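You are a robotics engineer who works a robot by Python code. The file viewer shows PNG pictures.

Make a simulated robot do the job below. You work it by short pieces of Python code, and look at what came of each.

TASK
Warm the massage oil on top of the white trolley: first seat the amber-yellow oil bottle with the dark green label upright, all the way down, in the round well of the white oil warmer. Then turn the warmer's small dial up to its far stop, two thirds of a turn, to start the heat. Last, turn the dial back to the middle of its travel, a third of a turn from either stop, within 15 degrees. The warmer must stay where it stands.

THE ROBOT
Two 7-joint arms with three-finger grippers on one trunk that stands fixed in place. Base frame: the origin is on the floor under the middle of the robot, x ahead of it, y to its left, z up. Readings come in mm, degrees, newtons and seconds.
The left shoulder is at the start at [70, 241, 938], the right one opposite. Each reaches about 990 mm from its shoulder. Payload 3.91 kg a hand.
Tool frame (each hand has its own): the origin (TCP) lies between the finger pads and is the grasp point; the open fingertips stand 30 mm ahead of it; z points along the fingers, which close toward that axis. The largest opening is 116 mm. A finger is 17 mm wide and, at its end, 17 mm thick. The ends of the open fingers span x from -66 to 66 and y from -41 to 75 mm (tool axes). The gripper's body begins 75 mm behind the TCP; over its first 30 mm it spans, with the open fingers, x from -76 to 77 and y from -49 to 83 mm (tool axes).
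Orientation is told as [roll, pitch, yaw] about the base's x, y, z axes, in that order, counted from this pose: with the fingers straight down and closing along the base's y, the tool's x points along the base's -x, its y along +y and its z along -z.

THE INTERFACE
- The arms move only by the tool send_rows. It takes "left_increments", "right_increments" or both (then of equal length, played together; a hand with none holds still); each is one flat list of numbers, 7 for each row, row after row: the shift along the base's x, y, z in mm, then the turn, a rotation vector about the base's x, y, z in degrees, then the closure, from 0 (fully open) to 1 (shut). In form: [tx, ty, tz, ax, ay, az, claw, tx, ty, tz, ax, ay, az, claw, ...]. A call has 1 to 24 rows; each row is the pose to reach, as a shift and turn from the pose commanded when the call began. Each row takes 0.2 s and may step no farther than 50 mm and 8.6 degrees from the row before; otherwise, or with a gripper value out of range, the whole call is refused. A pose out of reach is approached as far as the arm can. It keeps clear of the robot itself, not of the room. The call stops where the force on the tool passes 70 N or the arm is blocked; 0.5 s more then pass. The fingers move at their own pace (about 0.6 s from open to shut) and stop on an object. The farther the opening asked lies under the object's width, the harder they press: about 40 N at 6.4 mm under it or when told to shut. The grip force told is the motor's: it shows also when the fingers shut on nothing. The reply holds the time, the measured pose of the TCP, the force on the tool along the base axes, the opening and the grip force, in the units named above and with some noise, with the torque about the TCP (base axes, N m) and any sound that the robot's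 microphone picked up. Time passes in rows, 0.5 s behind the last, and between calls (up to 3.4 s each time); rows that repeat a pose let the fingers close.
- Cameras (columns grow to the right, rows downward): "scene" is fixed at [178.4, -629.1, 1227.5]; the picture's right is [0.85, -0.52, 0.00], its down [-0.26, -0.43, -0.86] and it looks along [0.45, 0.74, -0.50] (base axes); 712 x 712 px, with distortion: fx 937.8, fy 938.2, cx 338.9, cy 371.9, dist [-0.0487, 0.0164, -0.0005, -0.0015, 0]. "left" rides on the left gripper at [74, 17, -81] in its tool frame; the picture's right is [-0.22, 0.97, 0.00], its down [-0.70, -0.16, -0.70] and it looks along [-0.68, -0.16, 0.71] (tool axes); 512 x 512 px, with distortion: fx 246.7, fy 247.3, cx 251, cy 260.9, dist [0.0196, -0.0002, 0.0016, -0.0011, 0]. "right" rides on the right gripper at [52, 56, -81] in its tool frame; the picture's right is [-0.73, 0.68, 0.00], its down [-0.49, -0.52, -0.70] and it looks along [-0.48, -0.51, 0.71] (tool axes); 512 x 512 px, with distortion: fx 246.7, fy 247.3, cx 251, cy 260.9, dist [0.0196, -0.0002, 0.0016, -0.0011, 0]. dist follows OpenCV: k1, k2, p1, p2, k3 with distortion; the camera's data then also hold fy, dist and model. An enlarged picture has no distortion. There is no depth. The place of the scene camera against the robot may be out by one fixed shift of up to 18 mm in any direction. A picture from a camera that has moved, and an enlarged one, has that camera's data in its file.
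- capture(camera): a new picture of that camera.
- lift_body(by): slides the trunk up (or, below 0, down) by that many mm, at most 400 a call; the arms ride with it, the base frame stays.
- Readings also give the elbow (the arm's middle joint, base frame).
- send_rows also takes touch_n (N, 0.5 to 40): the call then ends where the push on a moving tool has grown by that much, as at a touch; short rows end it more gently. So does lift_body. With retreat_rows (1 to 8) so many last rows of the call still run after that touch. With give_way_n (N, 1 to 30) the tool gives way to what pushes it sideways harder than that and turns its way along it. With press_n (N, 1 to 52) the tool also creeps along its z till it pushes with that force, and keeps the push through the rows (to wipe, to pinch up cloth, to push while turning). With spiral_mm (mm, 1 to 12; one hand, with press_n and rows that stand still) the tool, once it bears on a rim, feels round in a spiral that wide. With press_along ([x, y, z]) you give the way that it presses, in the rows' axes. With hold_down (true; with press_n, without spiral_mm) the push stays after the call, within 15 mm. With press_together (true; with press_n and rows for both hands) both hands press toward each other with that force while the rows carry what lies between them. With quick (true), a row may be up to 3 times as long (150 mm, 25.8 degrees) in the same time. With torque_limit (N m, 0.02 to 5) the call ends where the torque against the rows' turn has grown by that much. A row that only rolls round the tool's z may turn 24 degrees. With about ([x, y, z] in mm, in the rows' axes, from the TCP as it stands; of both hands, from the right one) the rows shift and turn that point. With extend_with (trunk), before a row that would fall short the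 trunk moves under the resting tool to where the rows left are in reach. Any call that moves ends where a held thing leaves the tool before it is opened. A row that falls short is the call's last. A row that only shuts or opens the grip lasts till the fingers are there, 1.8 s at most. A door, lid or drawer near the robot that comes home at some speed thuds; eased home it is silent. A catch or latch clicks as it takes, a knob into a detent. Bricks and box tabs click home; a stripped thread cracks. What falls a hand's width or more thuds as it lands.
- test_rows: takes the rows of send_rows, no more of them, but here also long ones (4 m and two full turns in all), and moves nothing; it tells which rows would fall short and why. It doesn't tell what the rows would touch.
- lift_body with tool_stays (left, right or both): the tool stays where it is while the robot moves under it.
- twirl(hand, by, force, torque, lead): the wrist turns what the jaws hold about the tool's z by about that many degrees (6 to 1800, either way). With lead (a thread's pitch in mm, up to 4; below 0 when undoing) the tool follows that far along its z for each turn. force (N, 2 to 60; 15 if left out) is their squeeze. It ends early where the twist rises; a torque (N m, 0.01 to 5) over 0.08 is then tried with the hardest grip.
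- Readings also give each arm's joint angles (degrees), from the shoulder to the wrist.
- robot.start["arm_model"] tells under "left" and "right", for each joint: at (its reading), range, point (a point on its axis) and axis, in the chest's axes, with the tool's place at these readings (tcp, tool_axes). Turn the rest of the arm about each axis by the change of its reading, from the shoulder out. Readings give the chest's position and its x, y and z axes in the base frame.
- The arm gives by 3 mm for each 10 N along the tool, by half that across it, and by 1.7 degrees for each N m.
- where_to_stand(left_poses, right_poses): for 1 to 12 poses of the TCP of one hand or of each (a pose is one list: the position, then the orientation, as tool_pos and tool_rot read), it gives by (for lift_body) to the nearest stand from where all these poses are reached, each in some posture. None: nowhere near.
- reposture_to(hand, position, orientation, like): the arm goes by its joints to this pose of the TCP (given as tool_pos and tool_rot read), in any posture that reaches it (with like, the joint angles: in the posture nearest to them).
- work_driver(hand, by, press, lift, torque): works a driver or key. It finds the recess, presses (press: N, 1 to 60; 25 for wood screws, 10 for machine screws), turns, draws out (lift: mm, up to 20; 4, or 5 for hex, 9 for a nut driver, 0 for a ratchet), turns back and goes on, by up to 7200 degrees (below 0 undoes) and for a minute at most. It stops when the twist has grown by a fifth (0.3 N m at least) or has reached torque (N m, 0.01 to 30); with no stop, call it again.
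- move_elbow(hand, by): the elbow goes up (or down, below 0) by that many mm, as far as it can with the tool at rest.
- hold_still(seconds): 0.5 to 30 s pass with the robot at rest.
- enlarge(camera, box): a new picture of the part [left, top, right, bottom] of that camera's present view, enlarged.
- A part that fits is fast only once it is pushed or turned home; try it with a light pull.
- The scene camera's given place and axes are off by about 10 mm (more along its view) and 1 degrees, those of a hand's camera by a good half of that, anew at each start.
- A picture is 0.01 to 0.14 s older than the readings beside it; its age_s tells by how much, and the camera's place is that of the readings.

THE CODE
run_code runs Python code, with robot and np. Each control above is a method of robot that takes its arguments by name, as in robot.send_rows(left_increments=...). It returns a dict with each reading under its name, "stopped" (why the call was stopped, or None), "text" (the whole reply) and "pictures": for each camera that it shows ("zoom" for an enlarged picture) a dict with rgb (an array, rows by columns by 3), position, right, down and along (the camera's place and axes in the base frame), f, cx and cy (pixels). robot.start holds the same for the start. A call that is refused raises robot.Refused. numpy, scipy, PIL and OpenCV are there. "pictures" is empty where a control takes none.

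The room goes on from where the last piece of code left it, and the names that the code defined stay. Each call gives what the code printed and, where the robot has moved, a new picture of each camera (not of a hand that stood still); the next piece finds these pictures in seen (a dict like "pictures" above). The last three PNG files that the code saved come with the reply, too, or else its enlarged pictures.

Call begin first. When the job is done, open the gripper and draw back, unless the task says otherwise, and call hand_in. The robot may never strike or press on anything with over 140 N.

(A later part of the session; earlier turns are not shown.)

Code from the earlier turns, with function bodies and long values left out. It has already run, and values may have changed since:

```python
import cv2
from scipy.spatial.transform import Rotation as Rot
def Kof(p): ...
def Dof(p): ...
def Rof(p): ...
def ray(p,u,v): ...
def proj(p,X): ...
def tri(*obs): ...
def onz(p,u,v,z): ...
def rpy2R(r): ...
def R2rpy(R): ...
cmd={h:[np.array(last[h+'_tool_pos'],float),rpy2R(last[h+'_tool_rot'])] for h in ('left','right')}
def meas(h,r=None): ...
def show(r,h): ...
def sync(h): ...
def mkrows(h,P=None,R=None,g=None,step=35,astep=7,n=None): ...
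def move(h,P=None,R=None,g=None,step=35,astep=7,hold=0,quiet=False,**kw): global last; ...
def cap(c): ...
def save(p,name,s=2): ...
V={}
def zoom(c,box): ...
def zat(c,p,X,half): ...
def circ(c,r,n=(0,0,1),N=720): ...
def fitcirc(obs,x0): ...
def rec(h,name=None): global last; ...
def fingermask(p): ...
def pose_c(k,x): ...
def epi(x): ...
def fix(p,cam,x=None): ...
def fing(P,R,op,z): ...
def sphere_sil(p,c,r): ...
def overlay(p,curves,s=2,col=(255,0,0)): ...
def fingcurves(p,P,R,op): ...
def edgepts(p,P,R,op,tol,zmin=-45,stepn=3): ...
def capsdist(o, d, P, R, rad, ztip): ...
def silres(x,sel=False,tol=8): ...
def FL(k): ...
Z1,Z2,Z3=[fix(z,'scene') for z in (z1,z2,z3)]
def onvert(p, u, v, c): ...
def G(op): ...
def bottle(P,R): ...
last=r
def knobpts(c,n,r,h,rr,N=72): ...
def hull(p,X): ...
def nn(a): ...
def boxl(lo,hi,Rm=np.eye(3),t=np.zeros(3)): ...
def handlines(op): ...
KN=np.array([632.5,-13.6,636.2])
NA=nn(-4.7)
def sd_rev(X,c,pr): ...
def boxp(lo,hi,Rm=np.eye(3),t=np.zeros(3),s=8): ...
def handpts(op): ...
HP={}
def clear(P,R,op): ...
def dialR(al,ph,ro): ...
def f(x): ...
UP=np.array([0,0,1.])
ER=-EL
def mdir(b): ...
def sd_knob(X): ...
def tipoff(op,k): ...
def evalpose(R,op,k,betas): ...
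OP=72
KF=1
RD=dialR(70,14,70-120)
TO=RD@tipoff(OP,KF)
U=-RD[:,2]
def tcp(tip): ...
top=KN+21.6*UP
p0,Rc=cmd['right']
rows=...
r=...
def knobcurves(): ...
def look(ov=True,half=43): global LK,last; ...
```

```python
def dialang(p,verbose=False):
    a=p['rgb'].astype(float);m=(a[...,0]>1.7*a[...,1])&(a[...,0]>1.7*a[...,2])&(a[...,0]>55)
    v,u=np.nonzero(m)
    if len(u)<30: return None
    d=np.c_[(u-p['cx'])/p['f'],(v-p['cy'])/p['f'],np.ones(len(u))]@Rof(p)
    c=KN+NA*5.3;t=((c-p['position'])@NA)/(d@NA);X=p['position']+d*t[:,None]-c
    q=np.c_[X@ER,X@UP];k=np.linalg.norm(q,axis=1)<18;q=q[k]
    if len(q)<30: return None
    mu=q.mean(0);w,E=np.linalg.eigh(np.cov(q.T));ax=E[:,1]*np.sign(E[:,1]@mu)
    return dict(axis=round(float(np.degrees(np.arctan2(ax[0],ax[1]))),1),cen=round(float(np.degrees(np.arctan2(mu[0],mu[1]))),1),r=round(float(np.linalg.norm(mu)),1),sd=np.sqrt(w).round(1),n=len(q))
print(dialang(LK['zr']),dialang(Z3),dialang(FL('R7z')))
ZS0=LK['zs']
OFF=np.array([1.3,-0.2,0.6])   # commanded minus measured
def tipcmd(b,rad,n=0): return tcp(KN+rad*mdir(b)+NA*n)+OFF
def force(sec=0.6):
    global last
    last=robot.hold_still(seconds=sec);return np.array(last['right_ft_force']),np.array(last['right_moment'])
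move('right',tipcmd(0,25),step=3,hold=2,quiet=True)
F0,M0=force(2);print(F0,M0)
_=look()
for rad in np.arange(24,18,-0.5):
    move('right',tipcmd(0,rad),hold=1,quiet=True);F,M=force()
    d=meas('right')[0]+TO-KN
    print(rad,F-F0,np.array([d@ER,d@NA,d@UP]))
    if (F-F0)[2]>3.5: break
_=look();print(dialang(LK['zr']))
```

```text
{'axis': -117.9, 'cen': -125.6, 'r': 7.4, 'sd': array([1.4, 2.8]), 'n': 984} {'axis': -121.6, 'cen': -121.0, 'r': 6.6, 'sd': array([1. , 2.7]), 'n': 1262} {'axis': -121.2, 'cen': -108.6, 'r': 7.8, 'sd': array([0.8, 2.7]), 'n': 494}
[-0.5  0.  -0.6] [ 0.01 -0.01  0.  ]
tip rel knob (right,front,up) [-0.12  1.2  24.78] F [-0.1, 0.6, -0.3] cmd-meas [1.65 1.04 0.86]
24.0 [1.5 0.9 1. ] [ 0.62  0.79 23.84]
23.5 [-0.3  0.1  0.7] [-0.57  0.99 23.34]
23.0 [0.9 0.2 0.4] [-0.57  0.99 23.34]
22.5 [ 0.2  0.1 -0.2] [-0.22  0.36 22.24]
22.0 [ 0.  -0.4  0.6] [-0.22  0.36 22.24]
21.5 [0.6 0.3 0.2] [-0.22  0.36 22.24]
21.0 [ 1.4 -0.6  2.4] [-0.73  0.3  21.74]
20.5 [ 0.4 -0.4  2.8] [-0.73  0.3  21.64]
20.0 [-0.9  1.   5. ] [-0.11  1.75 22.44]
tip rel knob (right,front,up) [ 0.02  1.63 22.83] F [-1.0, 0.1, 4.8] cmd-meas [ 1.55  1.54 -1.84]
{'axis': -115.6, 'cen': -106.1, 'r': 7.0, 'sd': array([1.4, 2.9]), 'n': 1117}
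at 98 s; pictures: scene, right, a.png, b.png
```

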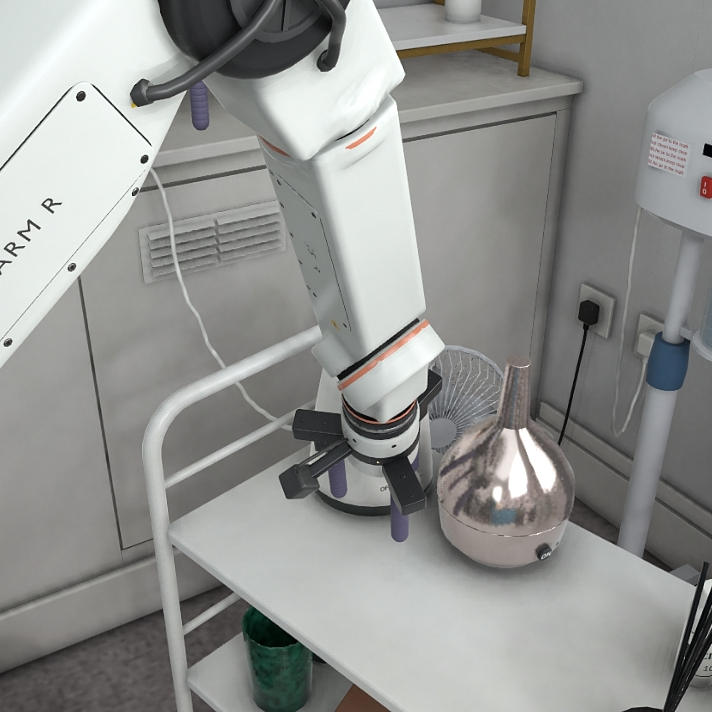

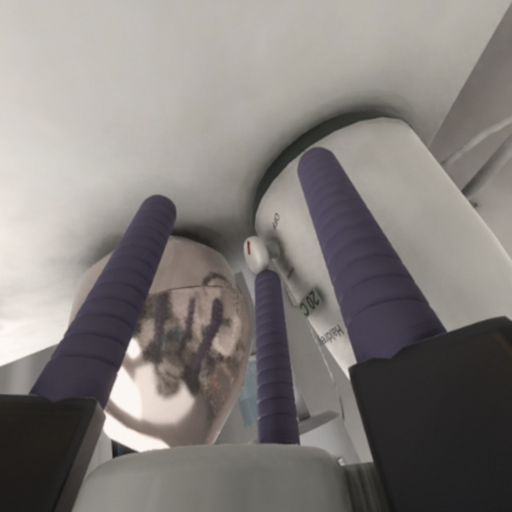

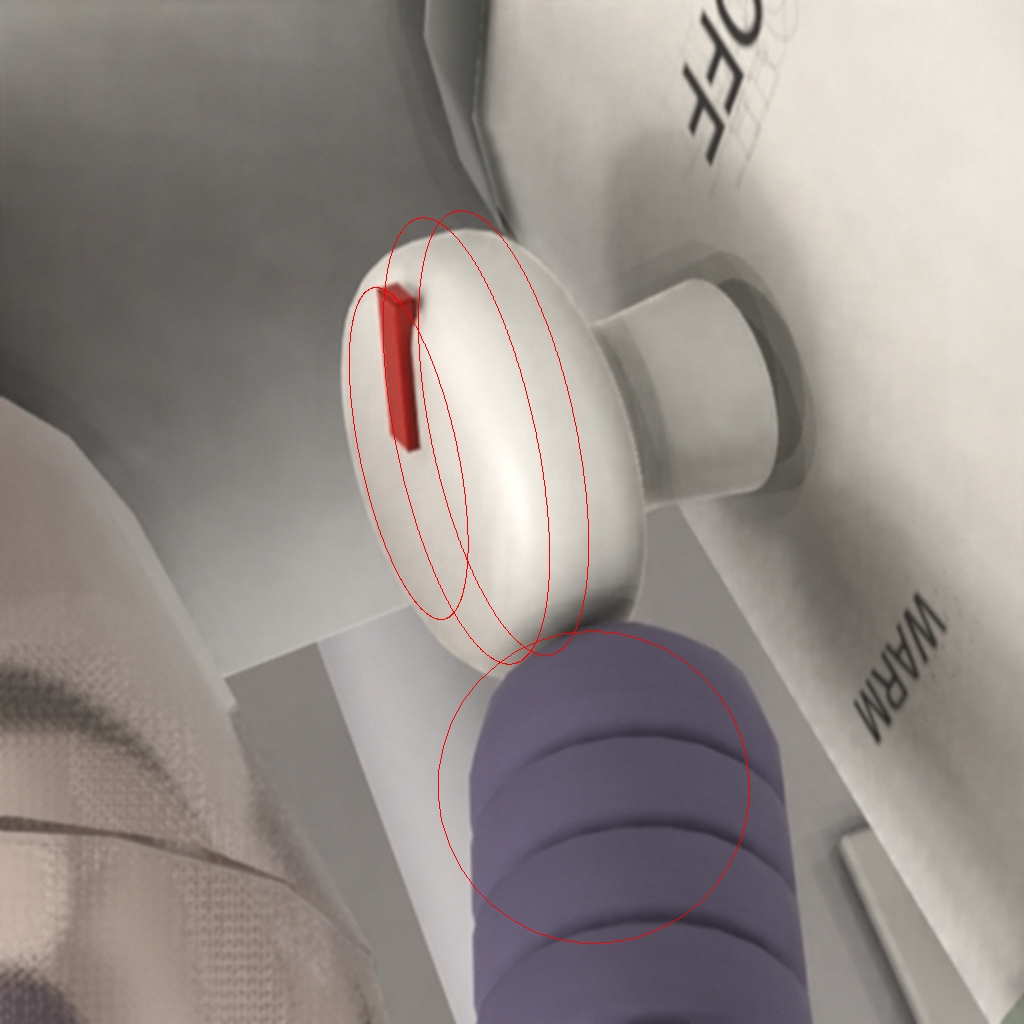

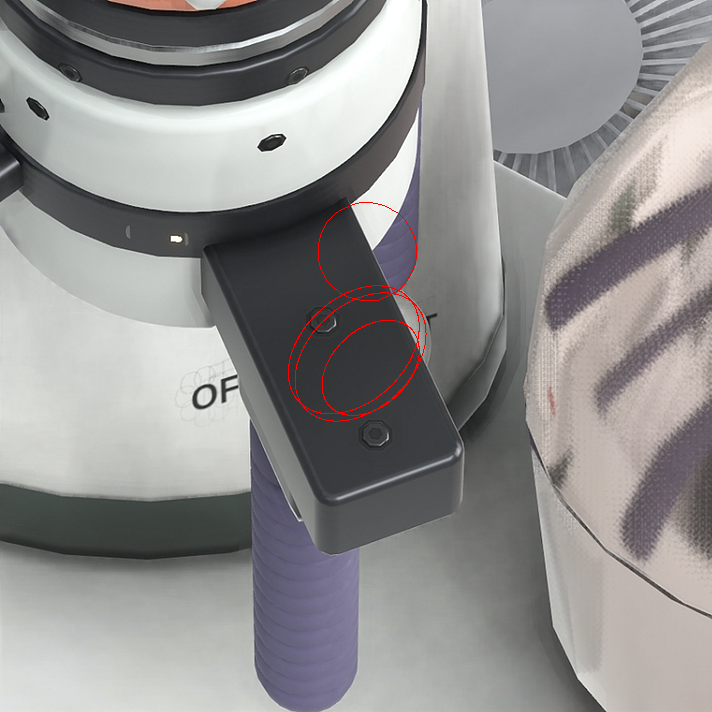

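```python
st=dict(b=0.,rad=20.0)
def warmer_shift(zs):
    out=[]
    g0=cv2.cvtColor(ZS0['rgb'],cv2.COLOR_RGB2GRAY).astype(np.float32);g=cv2.cvtColor(zs['rgb'],cv2.COLOR_RGB2GRAY).astype(np.float32)
    for (l,t,r_,b) in [(185,378,220,415),(10,470,150,570)]:
        m=cv2.matchTemplate(g[t-30:b+30,max(l-30,0):r_+30],g0[t:b,l:r_],cv2.TM_CCOEFF_NORMED);_,mx,_,loc=cv2.minMaxLoc(m)
        out.append((loc[0]+max(l-30,0)-l,loc[1]-30,round(mx,2)))
    return out
def roll(b1,N=5,db=5,Fh=6):
    b0=st['b'];n=int(np.ceil(abs(b1-b0)/db-1e-6))
    for b in np.linspace(b0,b1,n+1)[1:]:
        r=move('right',tipcmd(b,st['rad']),hold=3,quiet=True);st['b']=b
        F=np.array(r['right_ft_force']);Nn=F@mdir(b);T=F@mdir(b+90)
        snd=[l for l in r['text'].split('\n') if not any(l.startswith(k) for k in ('left_','right_','time_s','trunk travel','chest ','right joints'))]
        print(f"b {b:.0f} rad {st['rad']:.2f} N {Nn:.1f} T {T:.1f} ax {F@NA:.1f}",F,snd or '')
        if r['stopped'] or np.hypot(*F[:2])>Fh or Nn>N+6: print('halt');return False
        st['rad']=float(np.clip(st['rad']+np.clip((Nn-N)*0.12,-0.35,0.5),17.5,23))
    return True
roll(25)
_=look();print(dialang(LK['zr']),warmer_shift(LK['zs']))
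```

```text
b 5 rad 20.00 N 4.1 T -1.3 ax 0.2 [-0.9 -0.1  4.2] 
b 10 rad 19.89 N 3.8 T -0.6 ax 0.7 [ 0.  -0.7  3.8] 
b 15 rad 19.74 N 5.5 T -1.9 ax -0.5 [-0.4  0.5  5.8] 
b 20 rad 19.80 N 6.3 T -0.9 ax -0.8 [1.4 0.7 6.2] 
b 25 rad 19.96 N 5.1 T -1.1 ax 0.4 [ 1.1 -0.5  5.1] 
tip rel knob (right,front,up) [ 9.5   1.12 19.59] F [0.8, -0.1, 4.9] cmd-meas [ 0.65  1.04 -0.35]
{'axis': -74.5, 'cen': -77.9, 'r': 6.2, 'sd': array([0.9, 3.7]), 'n': 1112} [(0, 0, 1.0), (1, 0, 1.0)]
at 103 s; pictures: scene, right, a.png, b.png
```

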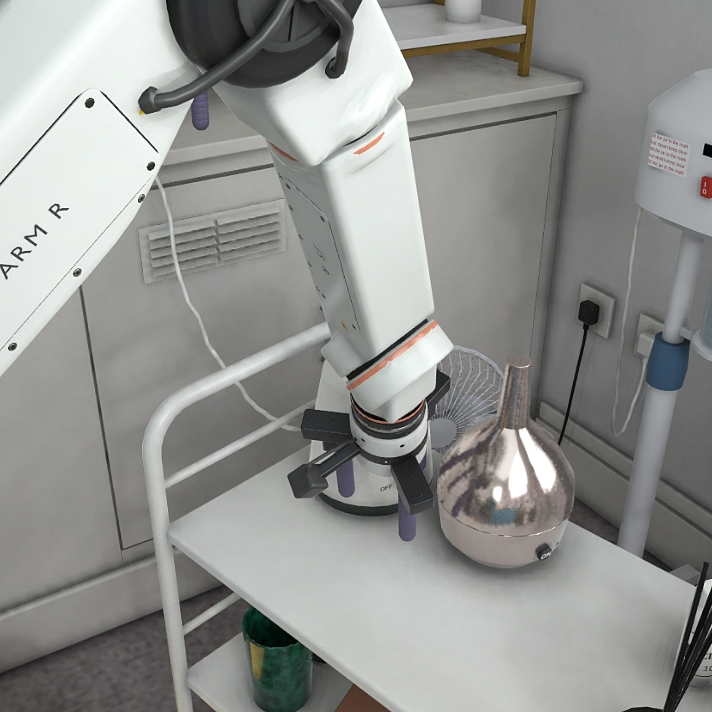

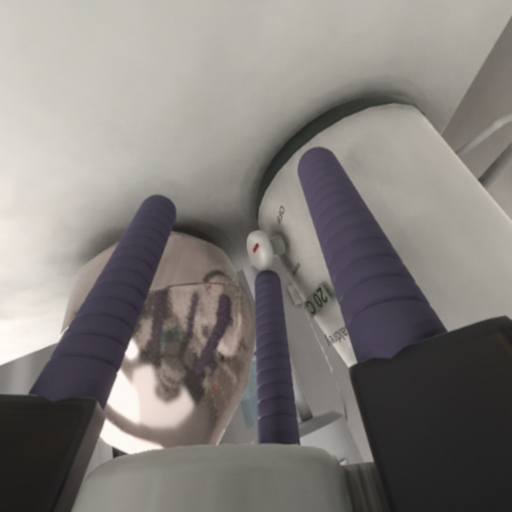

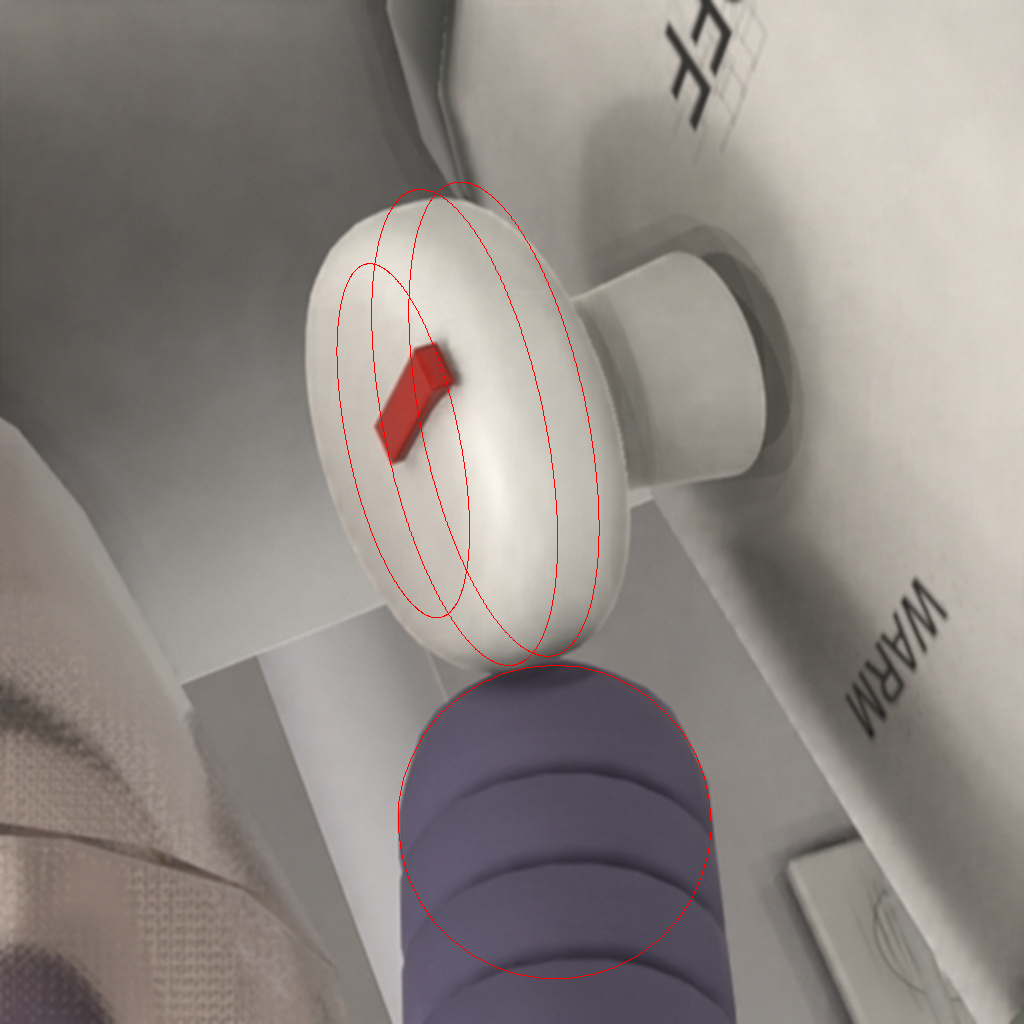

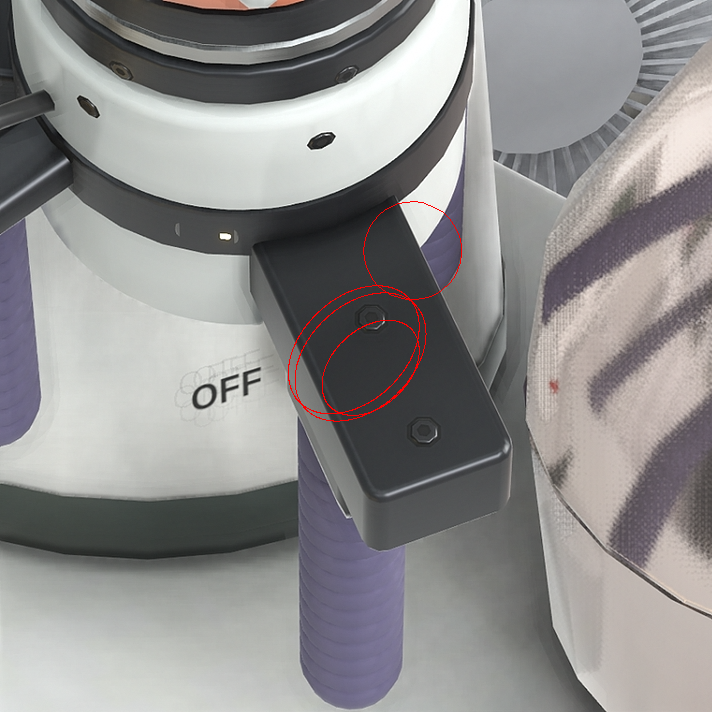

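```python
def liftoff():
    move('right',tipcmd(st['b'],25.5),step=2,hold=1,quiet=True);st['rad']=25.5
def swing(b1):
    for b in np.linspace(st['b'],b1,int(abs(b1-st['b'])//20)+2)[1:]:
        move('right',tipcmd(b,25.5),step=4,quiet=True)
    st['b']=b1
def land(N=4):
    rad=22.5
    while rad>18.4:
        r=move('right',tipcmd(st['b'],rad),hold=3,quiet=True);F=np.array(r['right_ft_force'])
        if F@mdir(st['b'])>N-0.8: break
        rad-=0.5
    st['rad']=rad;print('landed',st,F)
ok=roll(40,N=4)
liftoff();swing(-15)
_=look(False);print(dialang(LK['zr']),warmer_shift(LK['zs']))
land()
ok=roll(40,N=4)
liftoff();swing(-15)
_=look();print(dialang(LK['zr']),warmer_shift(LK['zs']))
```

```text
b 30 rad 19.97 N 4.2 T -0.5 ax 0.6 [ 1.6 -0.7  3.9] 
b 35 rad 19.99 N 2.7 T -0.6 ax 2.0 [ 0.9 -2.1  2.6] 
b 40 rad 19.84 N 4.4 T -1.7 ax 1.5 [ 1.4 -1.6  4.5] 
tip rel knob (right,front,up) [-6.86 -1.71 22.86] F [0.7, -0.8, -0.1] cmd-meas [ 1.27 -1.82  2.29]
{'axis': -57.1, 'cen': -48.1, 'r': 8.8, 'sd': array([0.7, 4.3]), 'n': 766} [(0, 0, 0.59), (1, 0, 1.0)]
landed {'b': -15, 'rad': 20.0} [-0.7  0.2  4. ]
b -10 rad 20.00 N 5.2 T -1.6 ax 0.2 [-2.5  0.   4.8] 
b -5 rad 20.14 N 5.1 T 0.3 ax -0.8 [-0.1  0.8  5.1] 
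b 0 rad 20.27 N 4.0 T -1.5 ax -0.1 [-1.5  0.2  4. ] 
b 5 rad 20.27 N 3.5 T -1.3 ax 0.3 [-1.  -0.2  3.6] 
b 10 rad 20.21 N 4.0 T -1.2 ax 0.2 [-0.5 -0.2  4.1] 
b 15 rad 20.21 N 4.1 T -1.1 ax 0.1 [ 0.  -0.1  4.2] 
b 20 rad 20.21 N 2.3 T -2.1 ax 1.1 [-1.3 -1.   2.9] 
b 25 rad 20.01 N 1.2 T -0.8 ax -1.1 [-0.1  1.1  1.4] 
b 30 rad 19.67 N 2.5 T -1.6 ax 0.4 [-0.2 -0.4  3. ] 
b 35 rad 19.49 N 3.0 T -2.1 ax 1.0 [-0.1 -1.   3.7] 
b 40 rad 19.38 N 2.7 T -1.0 ax 2.4 [ 0.8 -2.5  2.7] 
tip rel knob (right,front,up) [-7.17  0.03 22.7 ] F [0.9, -0.2, 0.3] cmd-meas [ 1.77 -0.22  2.49]
{'axis': -7.6, 'cen': 16.8, 'r': 8.2, 'sd': array([1.3, 3.2]), 'n': 932} [(0, 0, 0.64), (-3, -1, 1.0)]
at 130 s; pictures: scene, right, a.png, b.png
```

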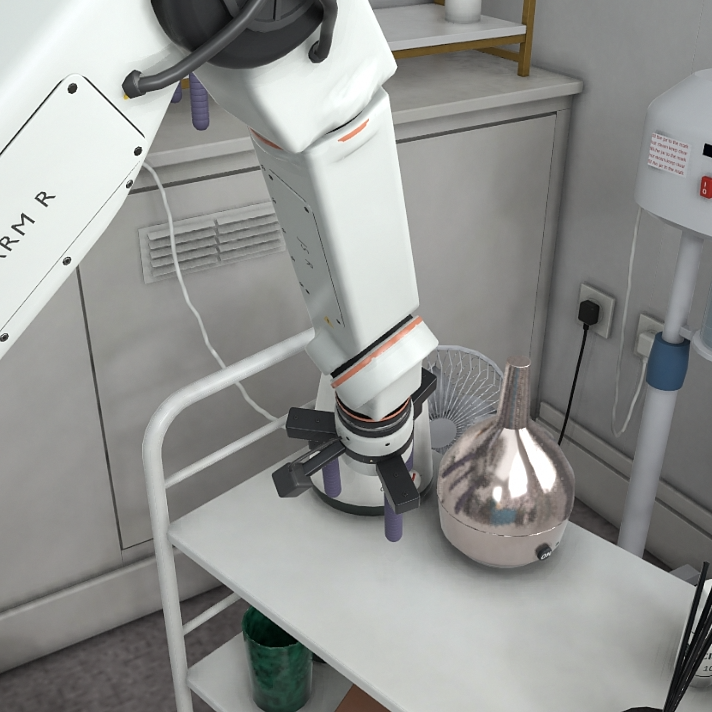

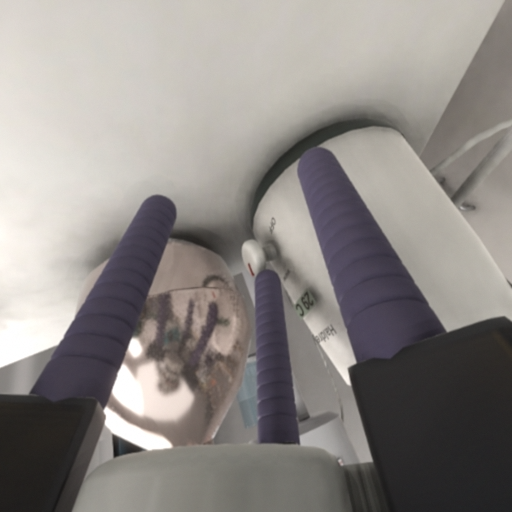

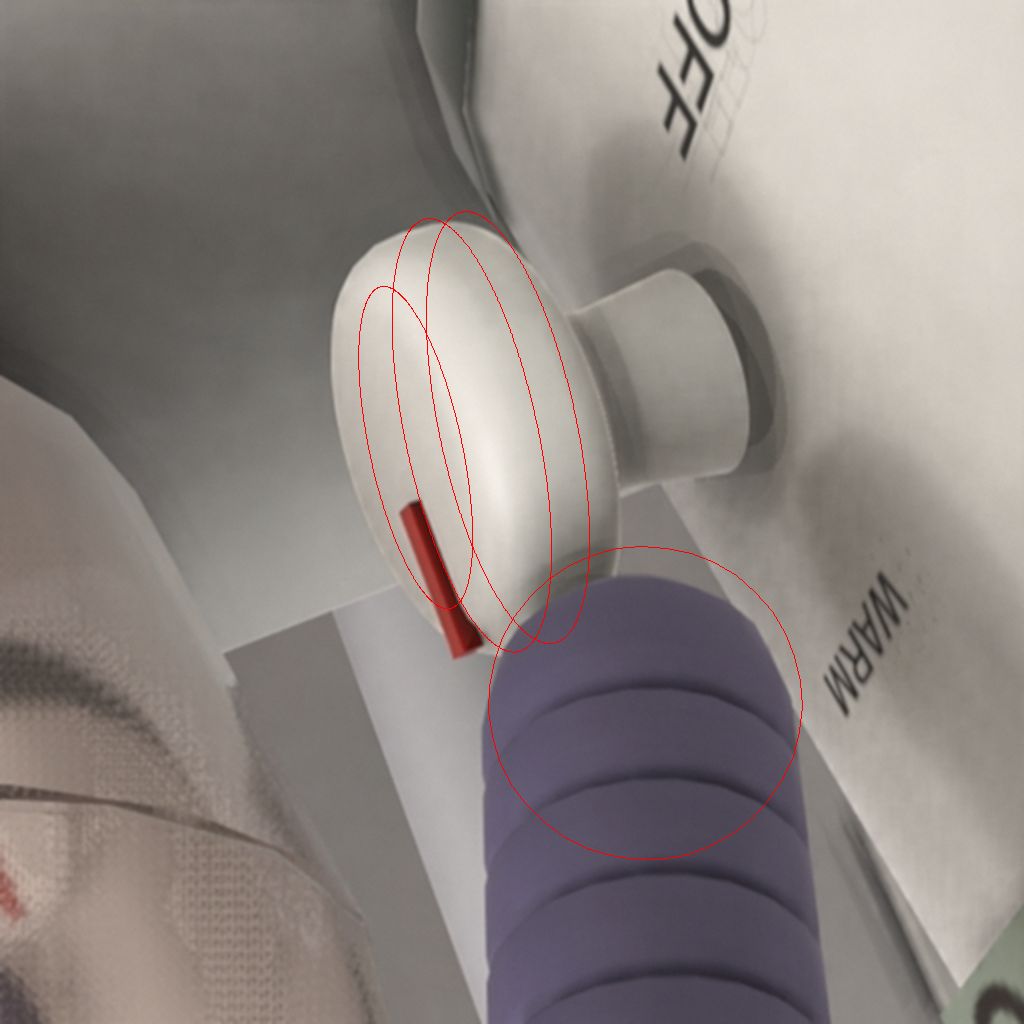

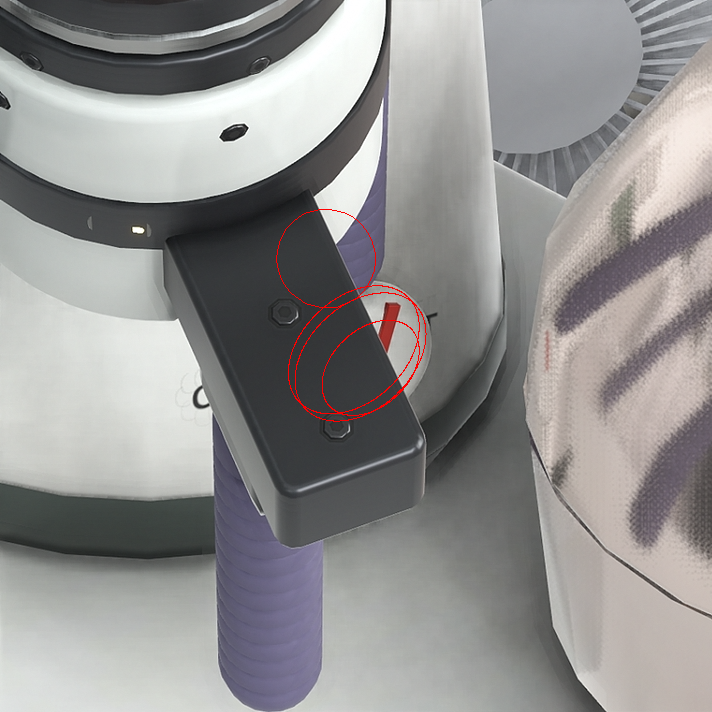

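```python
OFF=OFF-NA*0.6
land(5)
ok=roll(30,N=5.5)
liftoff();swing(-25)
_=look();print(dialang(LK['zr']),dialang(LK['zs']),warmer_shift(LK['zs']))
```

```text
landed {'b': -15, 'rad': 19.5} [-1.9  0.4  4. ]
b -10 rad 19.50 N 5.9 T -1.2 ax -0.1 [-2.2  0.3  5.6] 
b -5 rad 19.55 N 5.0 T -2.1 ax 0.5 [-2.6 -0.3  4.8] 
b 0 rad 19.49 N 4.5 T -0.3 ax 0.6 [-0.4 -0.6  4.5] 
b 5 rad 19.37 N 5.6 T -1.0 ax 1.1 [-0.6 -1.1  5.7] 
b 10 rad 19.38 N 4.0 T -1.9 ax -0.3 [-1.1  0.4  4.3] 
b 15 rad 19.21 N 5.2 T -0.8 ax 0.3 [ 0.5 -0.3  5.2] 
b 20 rad 19.17 N 5.5 T -1.3 ax 0.5 [ 0.6 -0.6  5.6] 
b 25 rad 19.17 N 5.3 T -0.9 ax 0.6 [ 1.4 -0.7  5.2] 
b 30 rad 19.15 N 4.2 T -1.5 ax 1.9 [ 0.6 -2.   4.4] 
tip rel knob (right,front,up) [-12.06  -0.87  22.7 ] F [-0.6, 0.0, 0.5] cmd-meas [ 2.46 -0.58  0.97]
{'axis': 95.0, 'cen': 100.4, 'r': 11.1, 'sd': array([1. , 3.2]), 'n': 616} {'axis': 90.9, 'cen': 85.4, 'r': 8.0, 'sd': array([0.9, 2.8]), 'n': 667} [(-12, 30, 0.27), (-1, -1, 0.99)]
at 149 s; pictures: scene, right, a.png, b.png
```

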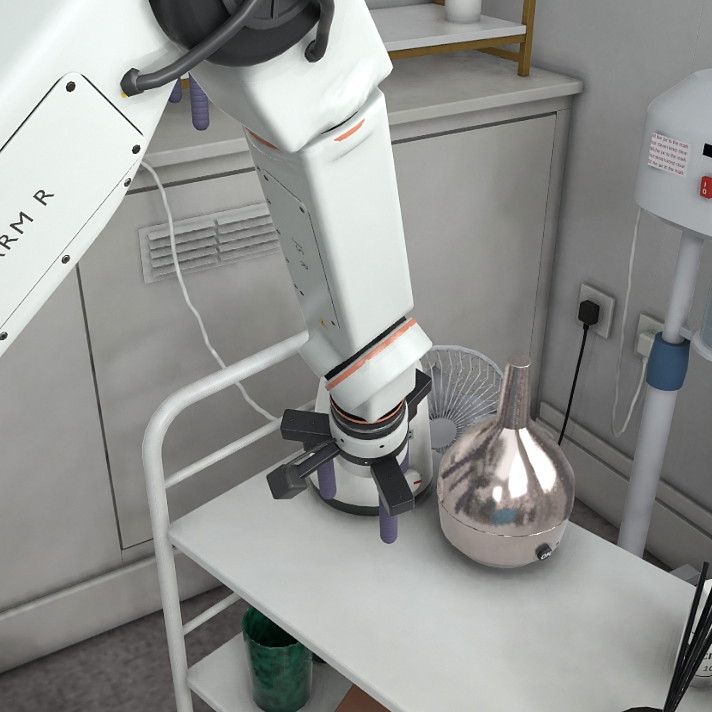

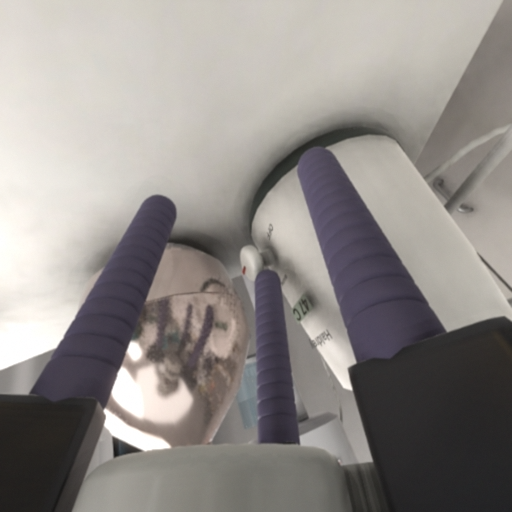

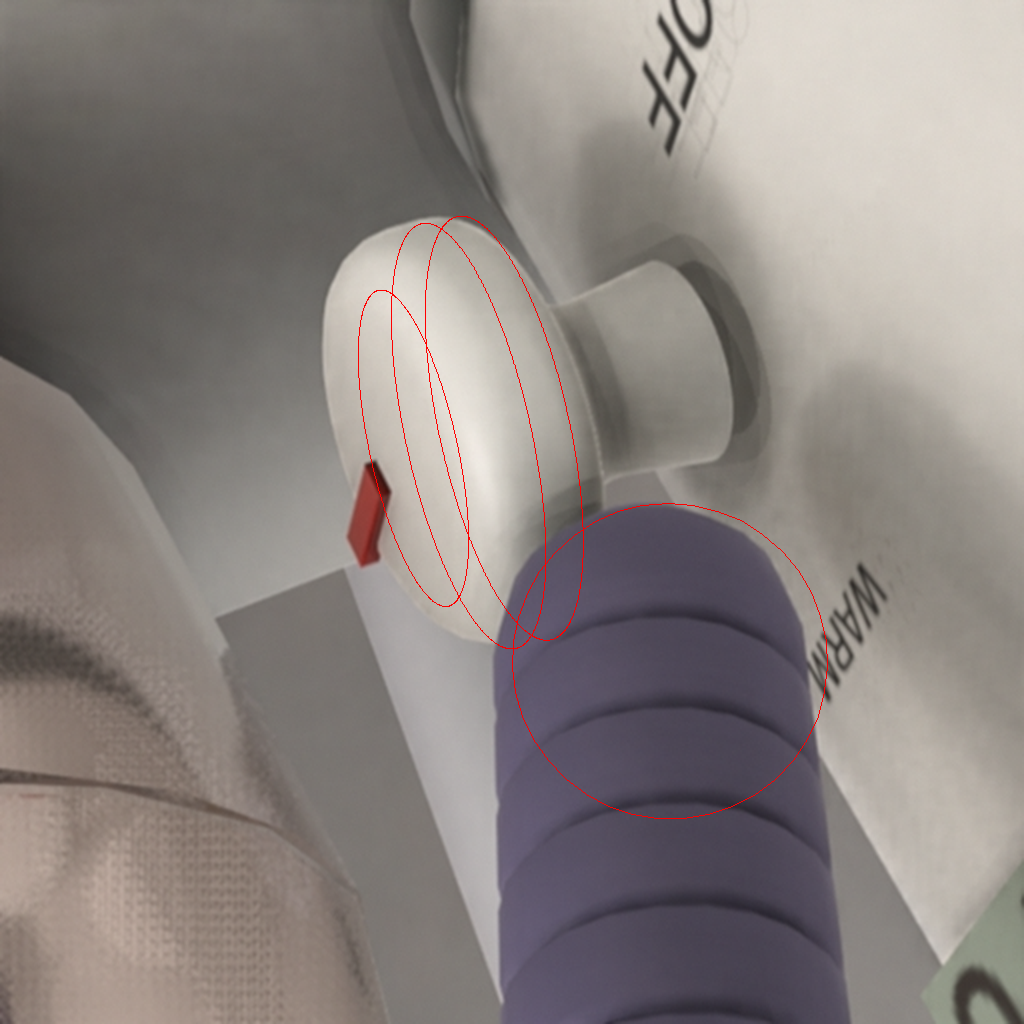

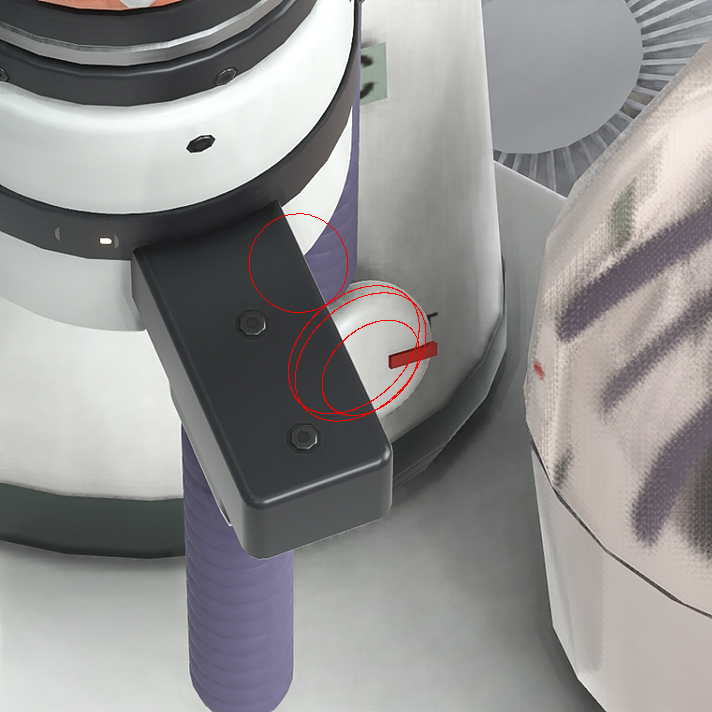

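```python
swing(0);land(5)
cnt=0
while st['b']<33 and cnt<2:
    ok=roll(st['b']+3,N=5.5,db=3)
    F,M=force(1.0);T=F@mdir(st['b']+90);print('     mean T',round(T,1),F)
    if T<-2.8: cnt+=1
    if not ok: break
_=look(False);print(dialang(LK['zr']))
liftoff();swing(-30)
_=look();print(dialang(LK['zr']),dialang(LK['zs']),warmer_shift(LK['zs']))
```

```text
landed {'b': 0, 'rad': 21.0} [-1.8  0.7  4.7]
b 3 rad 21.00 N 4.7 T -0.8 ax -0.4 [-0.5  0.4  4.7] 
     mean T -1.4 [-1.1  1.1  4.5]
b 6 rad 20.90 N 2.7 T -0.5 ax 0.4 [-0.3 -0.4  2.7] 
     mean T -0.9 [-0.6 -0.5  3. ]
b 9 rad 20.56 N 2.9 T -0.1 ax 0.6 [ 0.3 -0.6  2.9] 
     mean T -0.7 [-0.4 -1.1  2.4]
b 12 rad 20.25 N 4.1 T -1.1 ax 1.0 [-0.3 -1.   4.2] 
     mean T -0.5 [ 0.  -1.5  3.2]
b 15 rad 20.08 N 4.7 T -1.9 ax 1.9 [-0.8 -1.8  5. ] 
     mean T -2.1 [-1.1 -1.3  4.4]
b 18 rad 19.98 N 3.3 T -1.9 ax 1.2 [-0.9 -1.1  3.7] 
     mean T -1.9 [-0.8 -1.1  4.1]
b 21 rad 19.71 N 4.7 T -2.6 ax 2.0 [-0.9 -1.9  5.3] 
     mean T -2.3 [-0.6 -1.3  5.2]
b 24 rad 19.61 N 4.1 T -1.8 ax -0.8 [0.1 0.8 4.5] 
     mean T -2.0 [-0.5  0.   3.7]
b 27 rad 19.45 N 4.6 T -3.2 ax 0.3 [-0.8 -0.2  5.6] 
     mean T -2.9 [-1.   0.2  4.5]
b 30 rad 19.34 N 5.7 T -3.9 ax 0.6 [-0.6 -0.6  6.9] 
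     mean T -4.8 [-1.2  0.3  7.5]
tip rel knob (right,front,up) [ 8.78 -0.73 19.25] F [-1.9, -0.1, 6.5] cmd-meas [ 2.14 -0.46 -1.49]
{'axis': 120.8, 'cen': 113.4, 'r': 10.1, 'sd': array([0.7, 3.8]), 'n': 641}
tip rel knob (right,front,up) [-13.26  -0.61  21.66] F [-0.8, 0.5, -0.1] cmd-meas [ 1.69 -0.22  0.95]
{'axis': 120.0, 'cen': 114.3, 'r': 12.0, 'sd': array([0.7, 3.4]), 'n': 409} {'axis': 121.7, 'cen': 112.9, 'r': 8.1, 'sd': array([0.7, 3. ]), 'n': 605} [(-17, -19, 0.24), (3, -1, 0.99)]
at 178 s; pictures: scene, a.png, b.png
```

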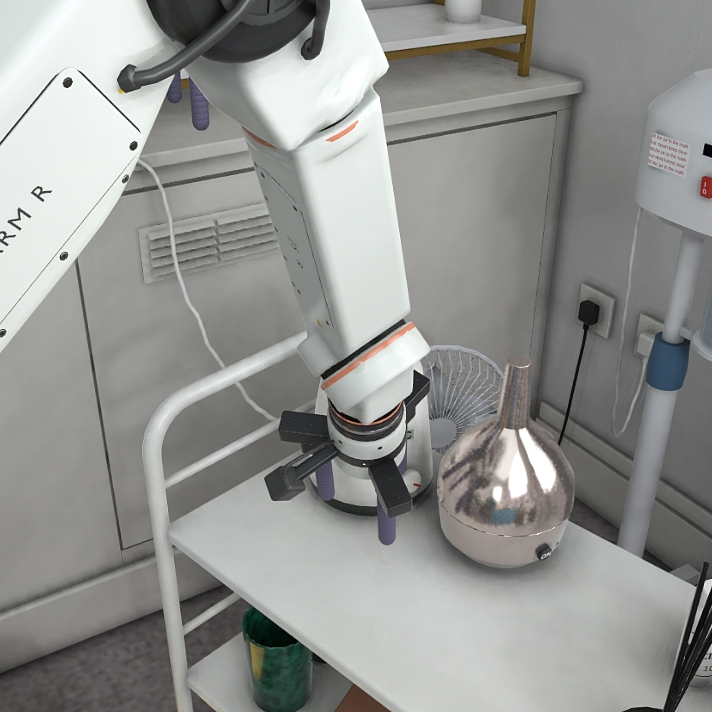

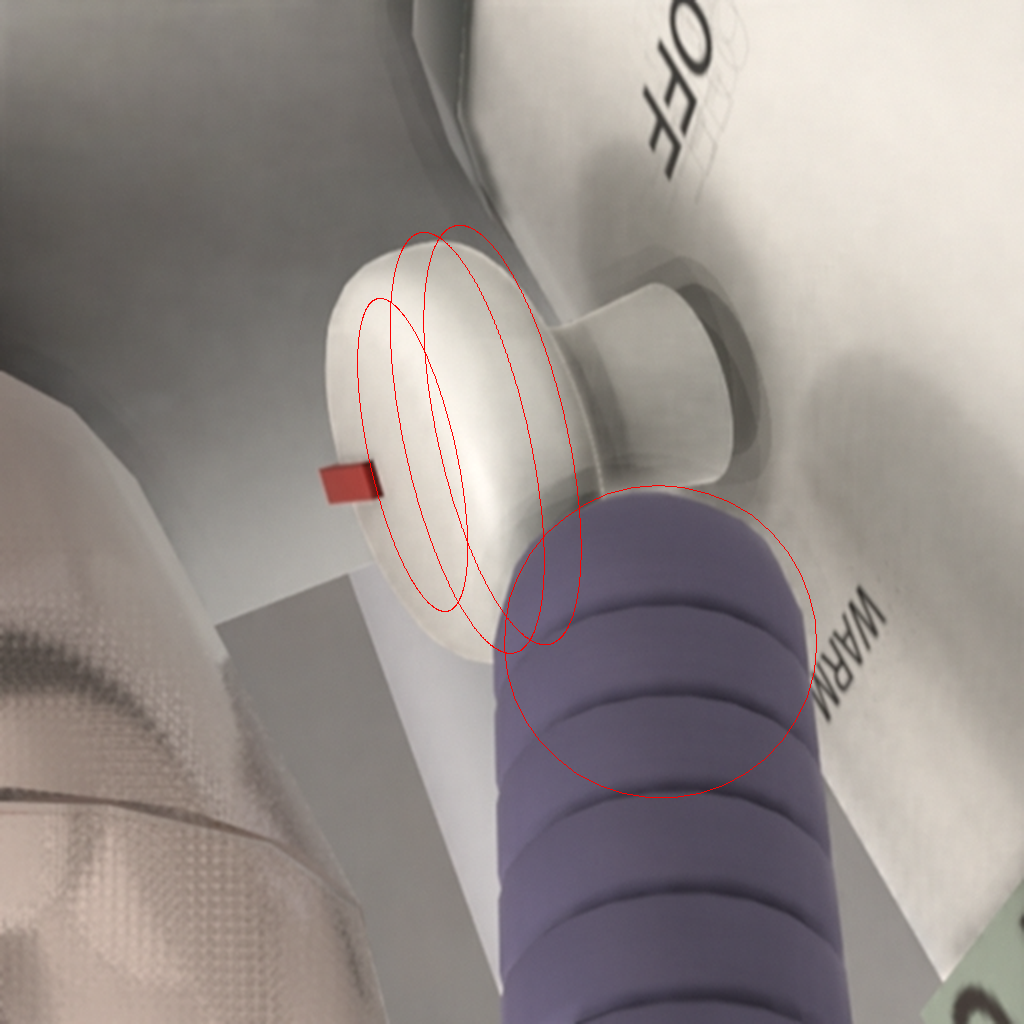

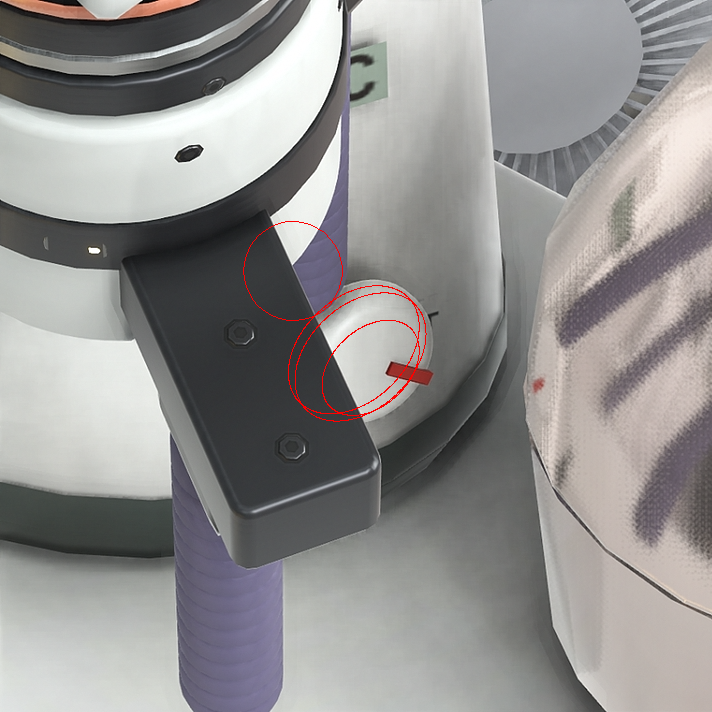

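```python
V['stopR']=cap('right')
swing(12);land(4.5)
ok=roll(-30,N=5)
liftoff()
_=look();print(dialang(LK['zr']),dialang(LK['zs']),warmer_shift(LK['zs']))
save(V['stopR'],'c.png')
```

```text
landed {'b': 12, 'rad': 20.5} [ 1.7 -1.5  4.4]
b 7 rad 20.50 N 4.1 T 1.3 ax -0.1 [1.8 0.  3.9] 
b 3 rad 20.39 N 4.1 T 1.7 ax 2.0 [ 1.7 -2.1  4. ] 
b -2 rad 20.28 N 4.9 T 2.3 ax 2.1 [ 1.9 -2.3  5. ] 
b -7 rad 20.27 N 3.9 T 1.7 ax 2.2 [ 1.  -2.3  4.1] 
b -11 rad 20.14 N 4.8 T 2.2 ax 0.7 [ 1.2 -0.8  5.1] 
b -16 rad 20.11 N 4.8 T 1.4 ax 2.5 [-0.2 -2.5  5. ] 
b -21 rad 20.09 N 4.8 T 2.3 ax 2.1 [ 0.3 -2.1  5.3] 
b -25 rad 20.07 N 5.6 T 1.1 ax 2.2 [-1.6 -2.1  5.5] 
b -30 rad 20.14 N 3.3 T 1.4 ax 1.8 [-0.6 -1.8  3.5] 
tip rel knob (right,front,up) [-12.74  -1.24  21.07] F [0.2, 0.3, -1.0] cmd-meas [ 1.29 -0.72  1.65]
{'axis': 36.6, 'cen': 57.9, 'r': 9.0, 'sd': array([1.6, 2.6]), 'n': 800} {'axis': 46.5, 'cen': 46.4, 'r': 8.5, 'sd': array([0.9, 2.7]), 'n': 690} [(4, 29, 0.24), (-3, -2, 0.99)]
at 195 s; pictures: scene, a.png, b.png, c.png
```

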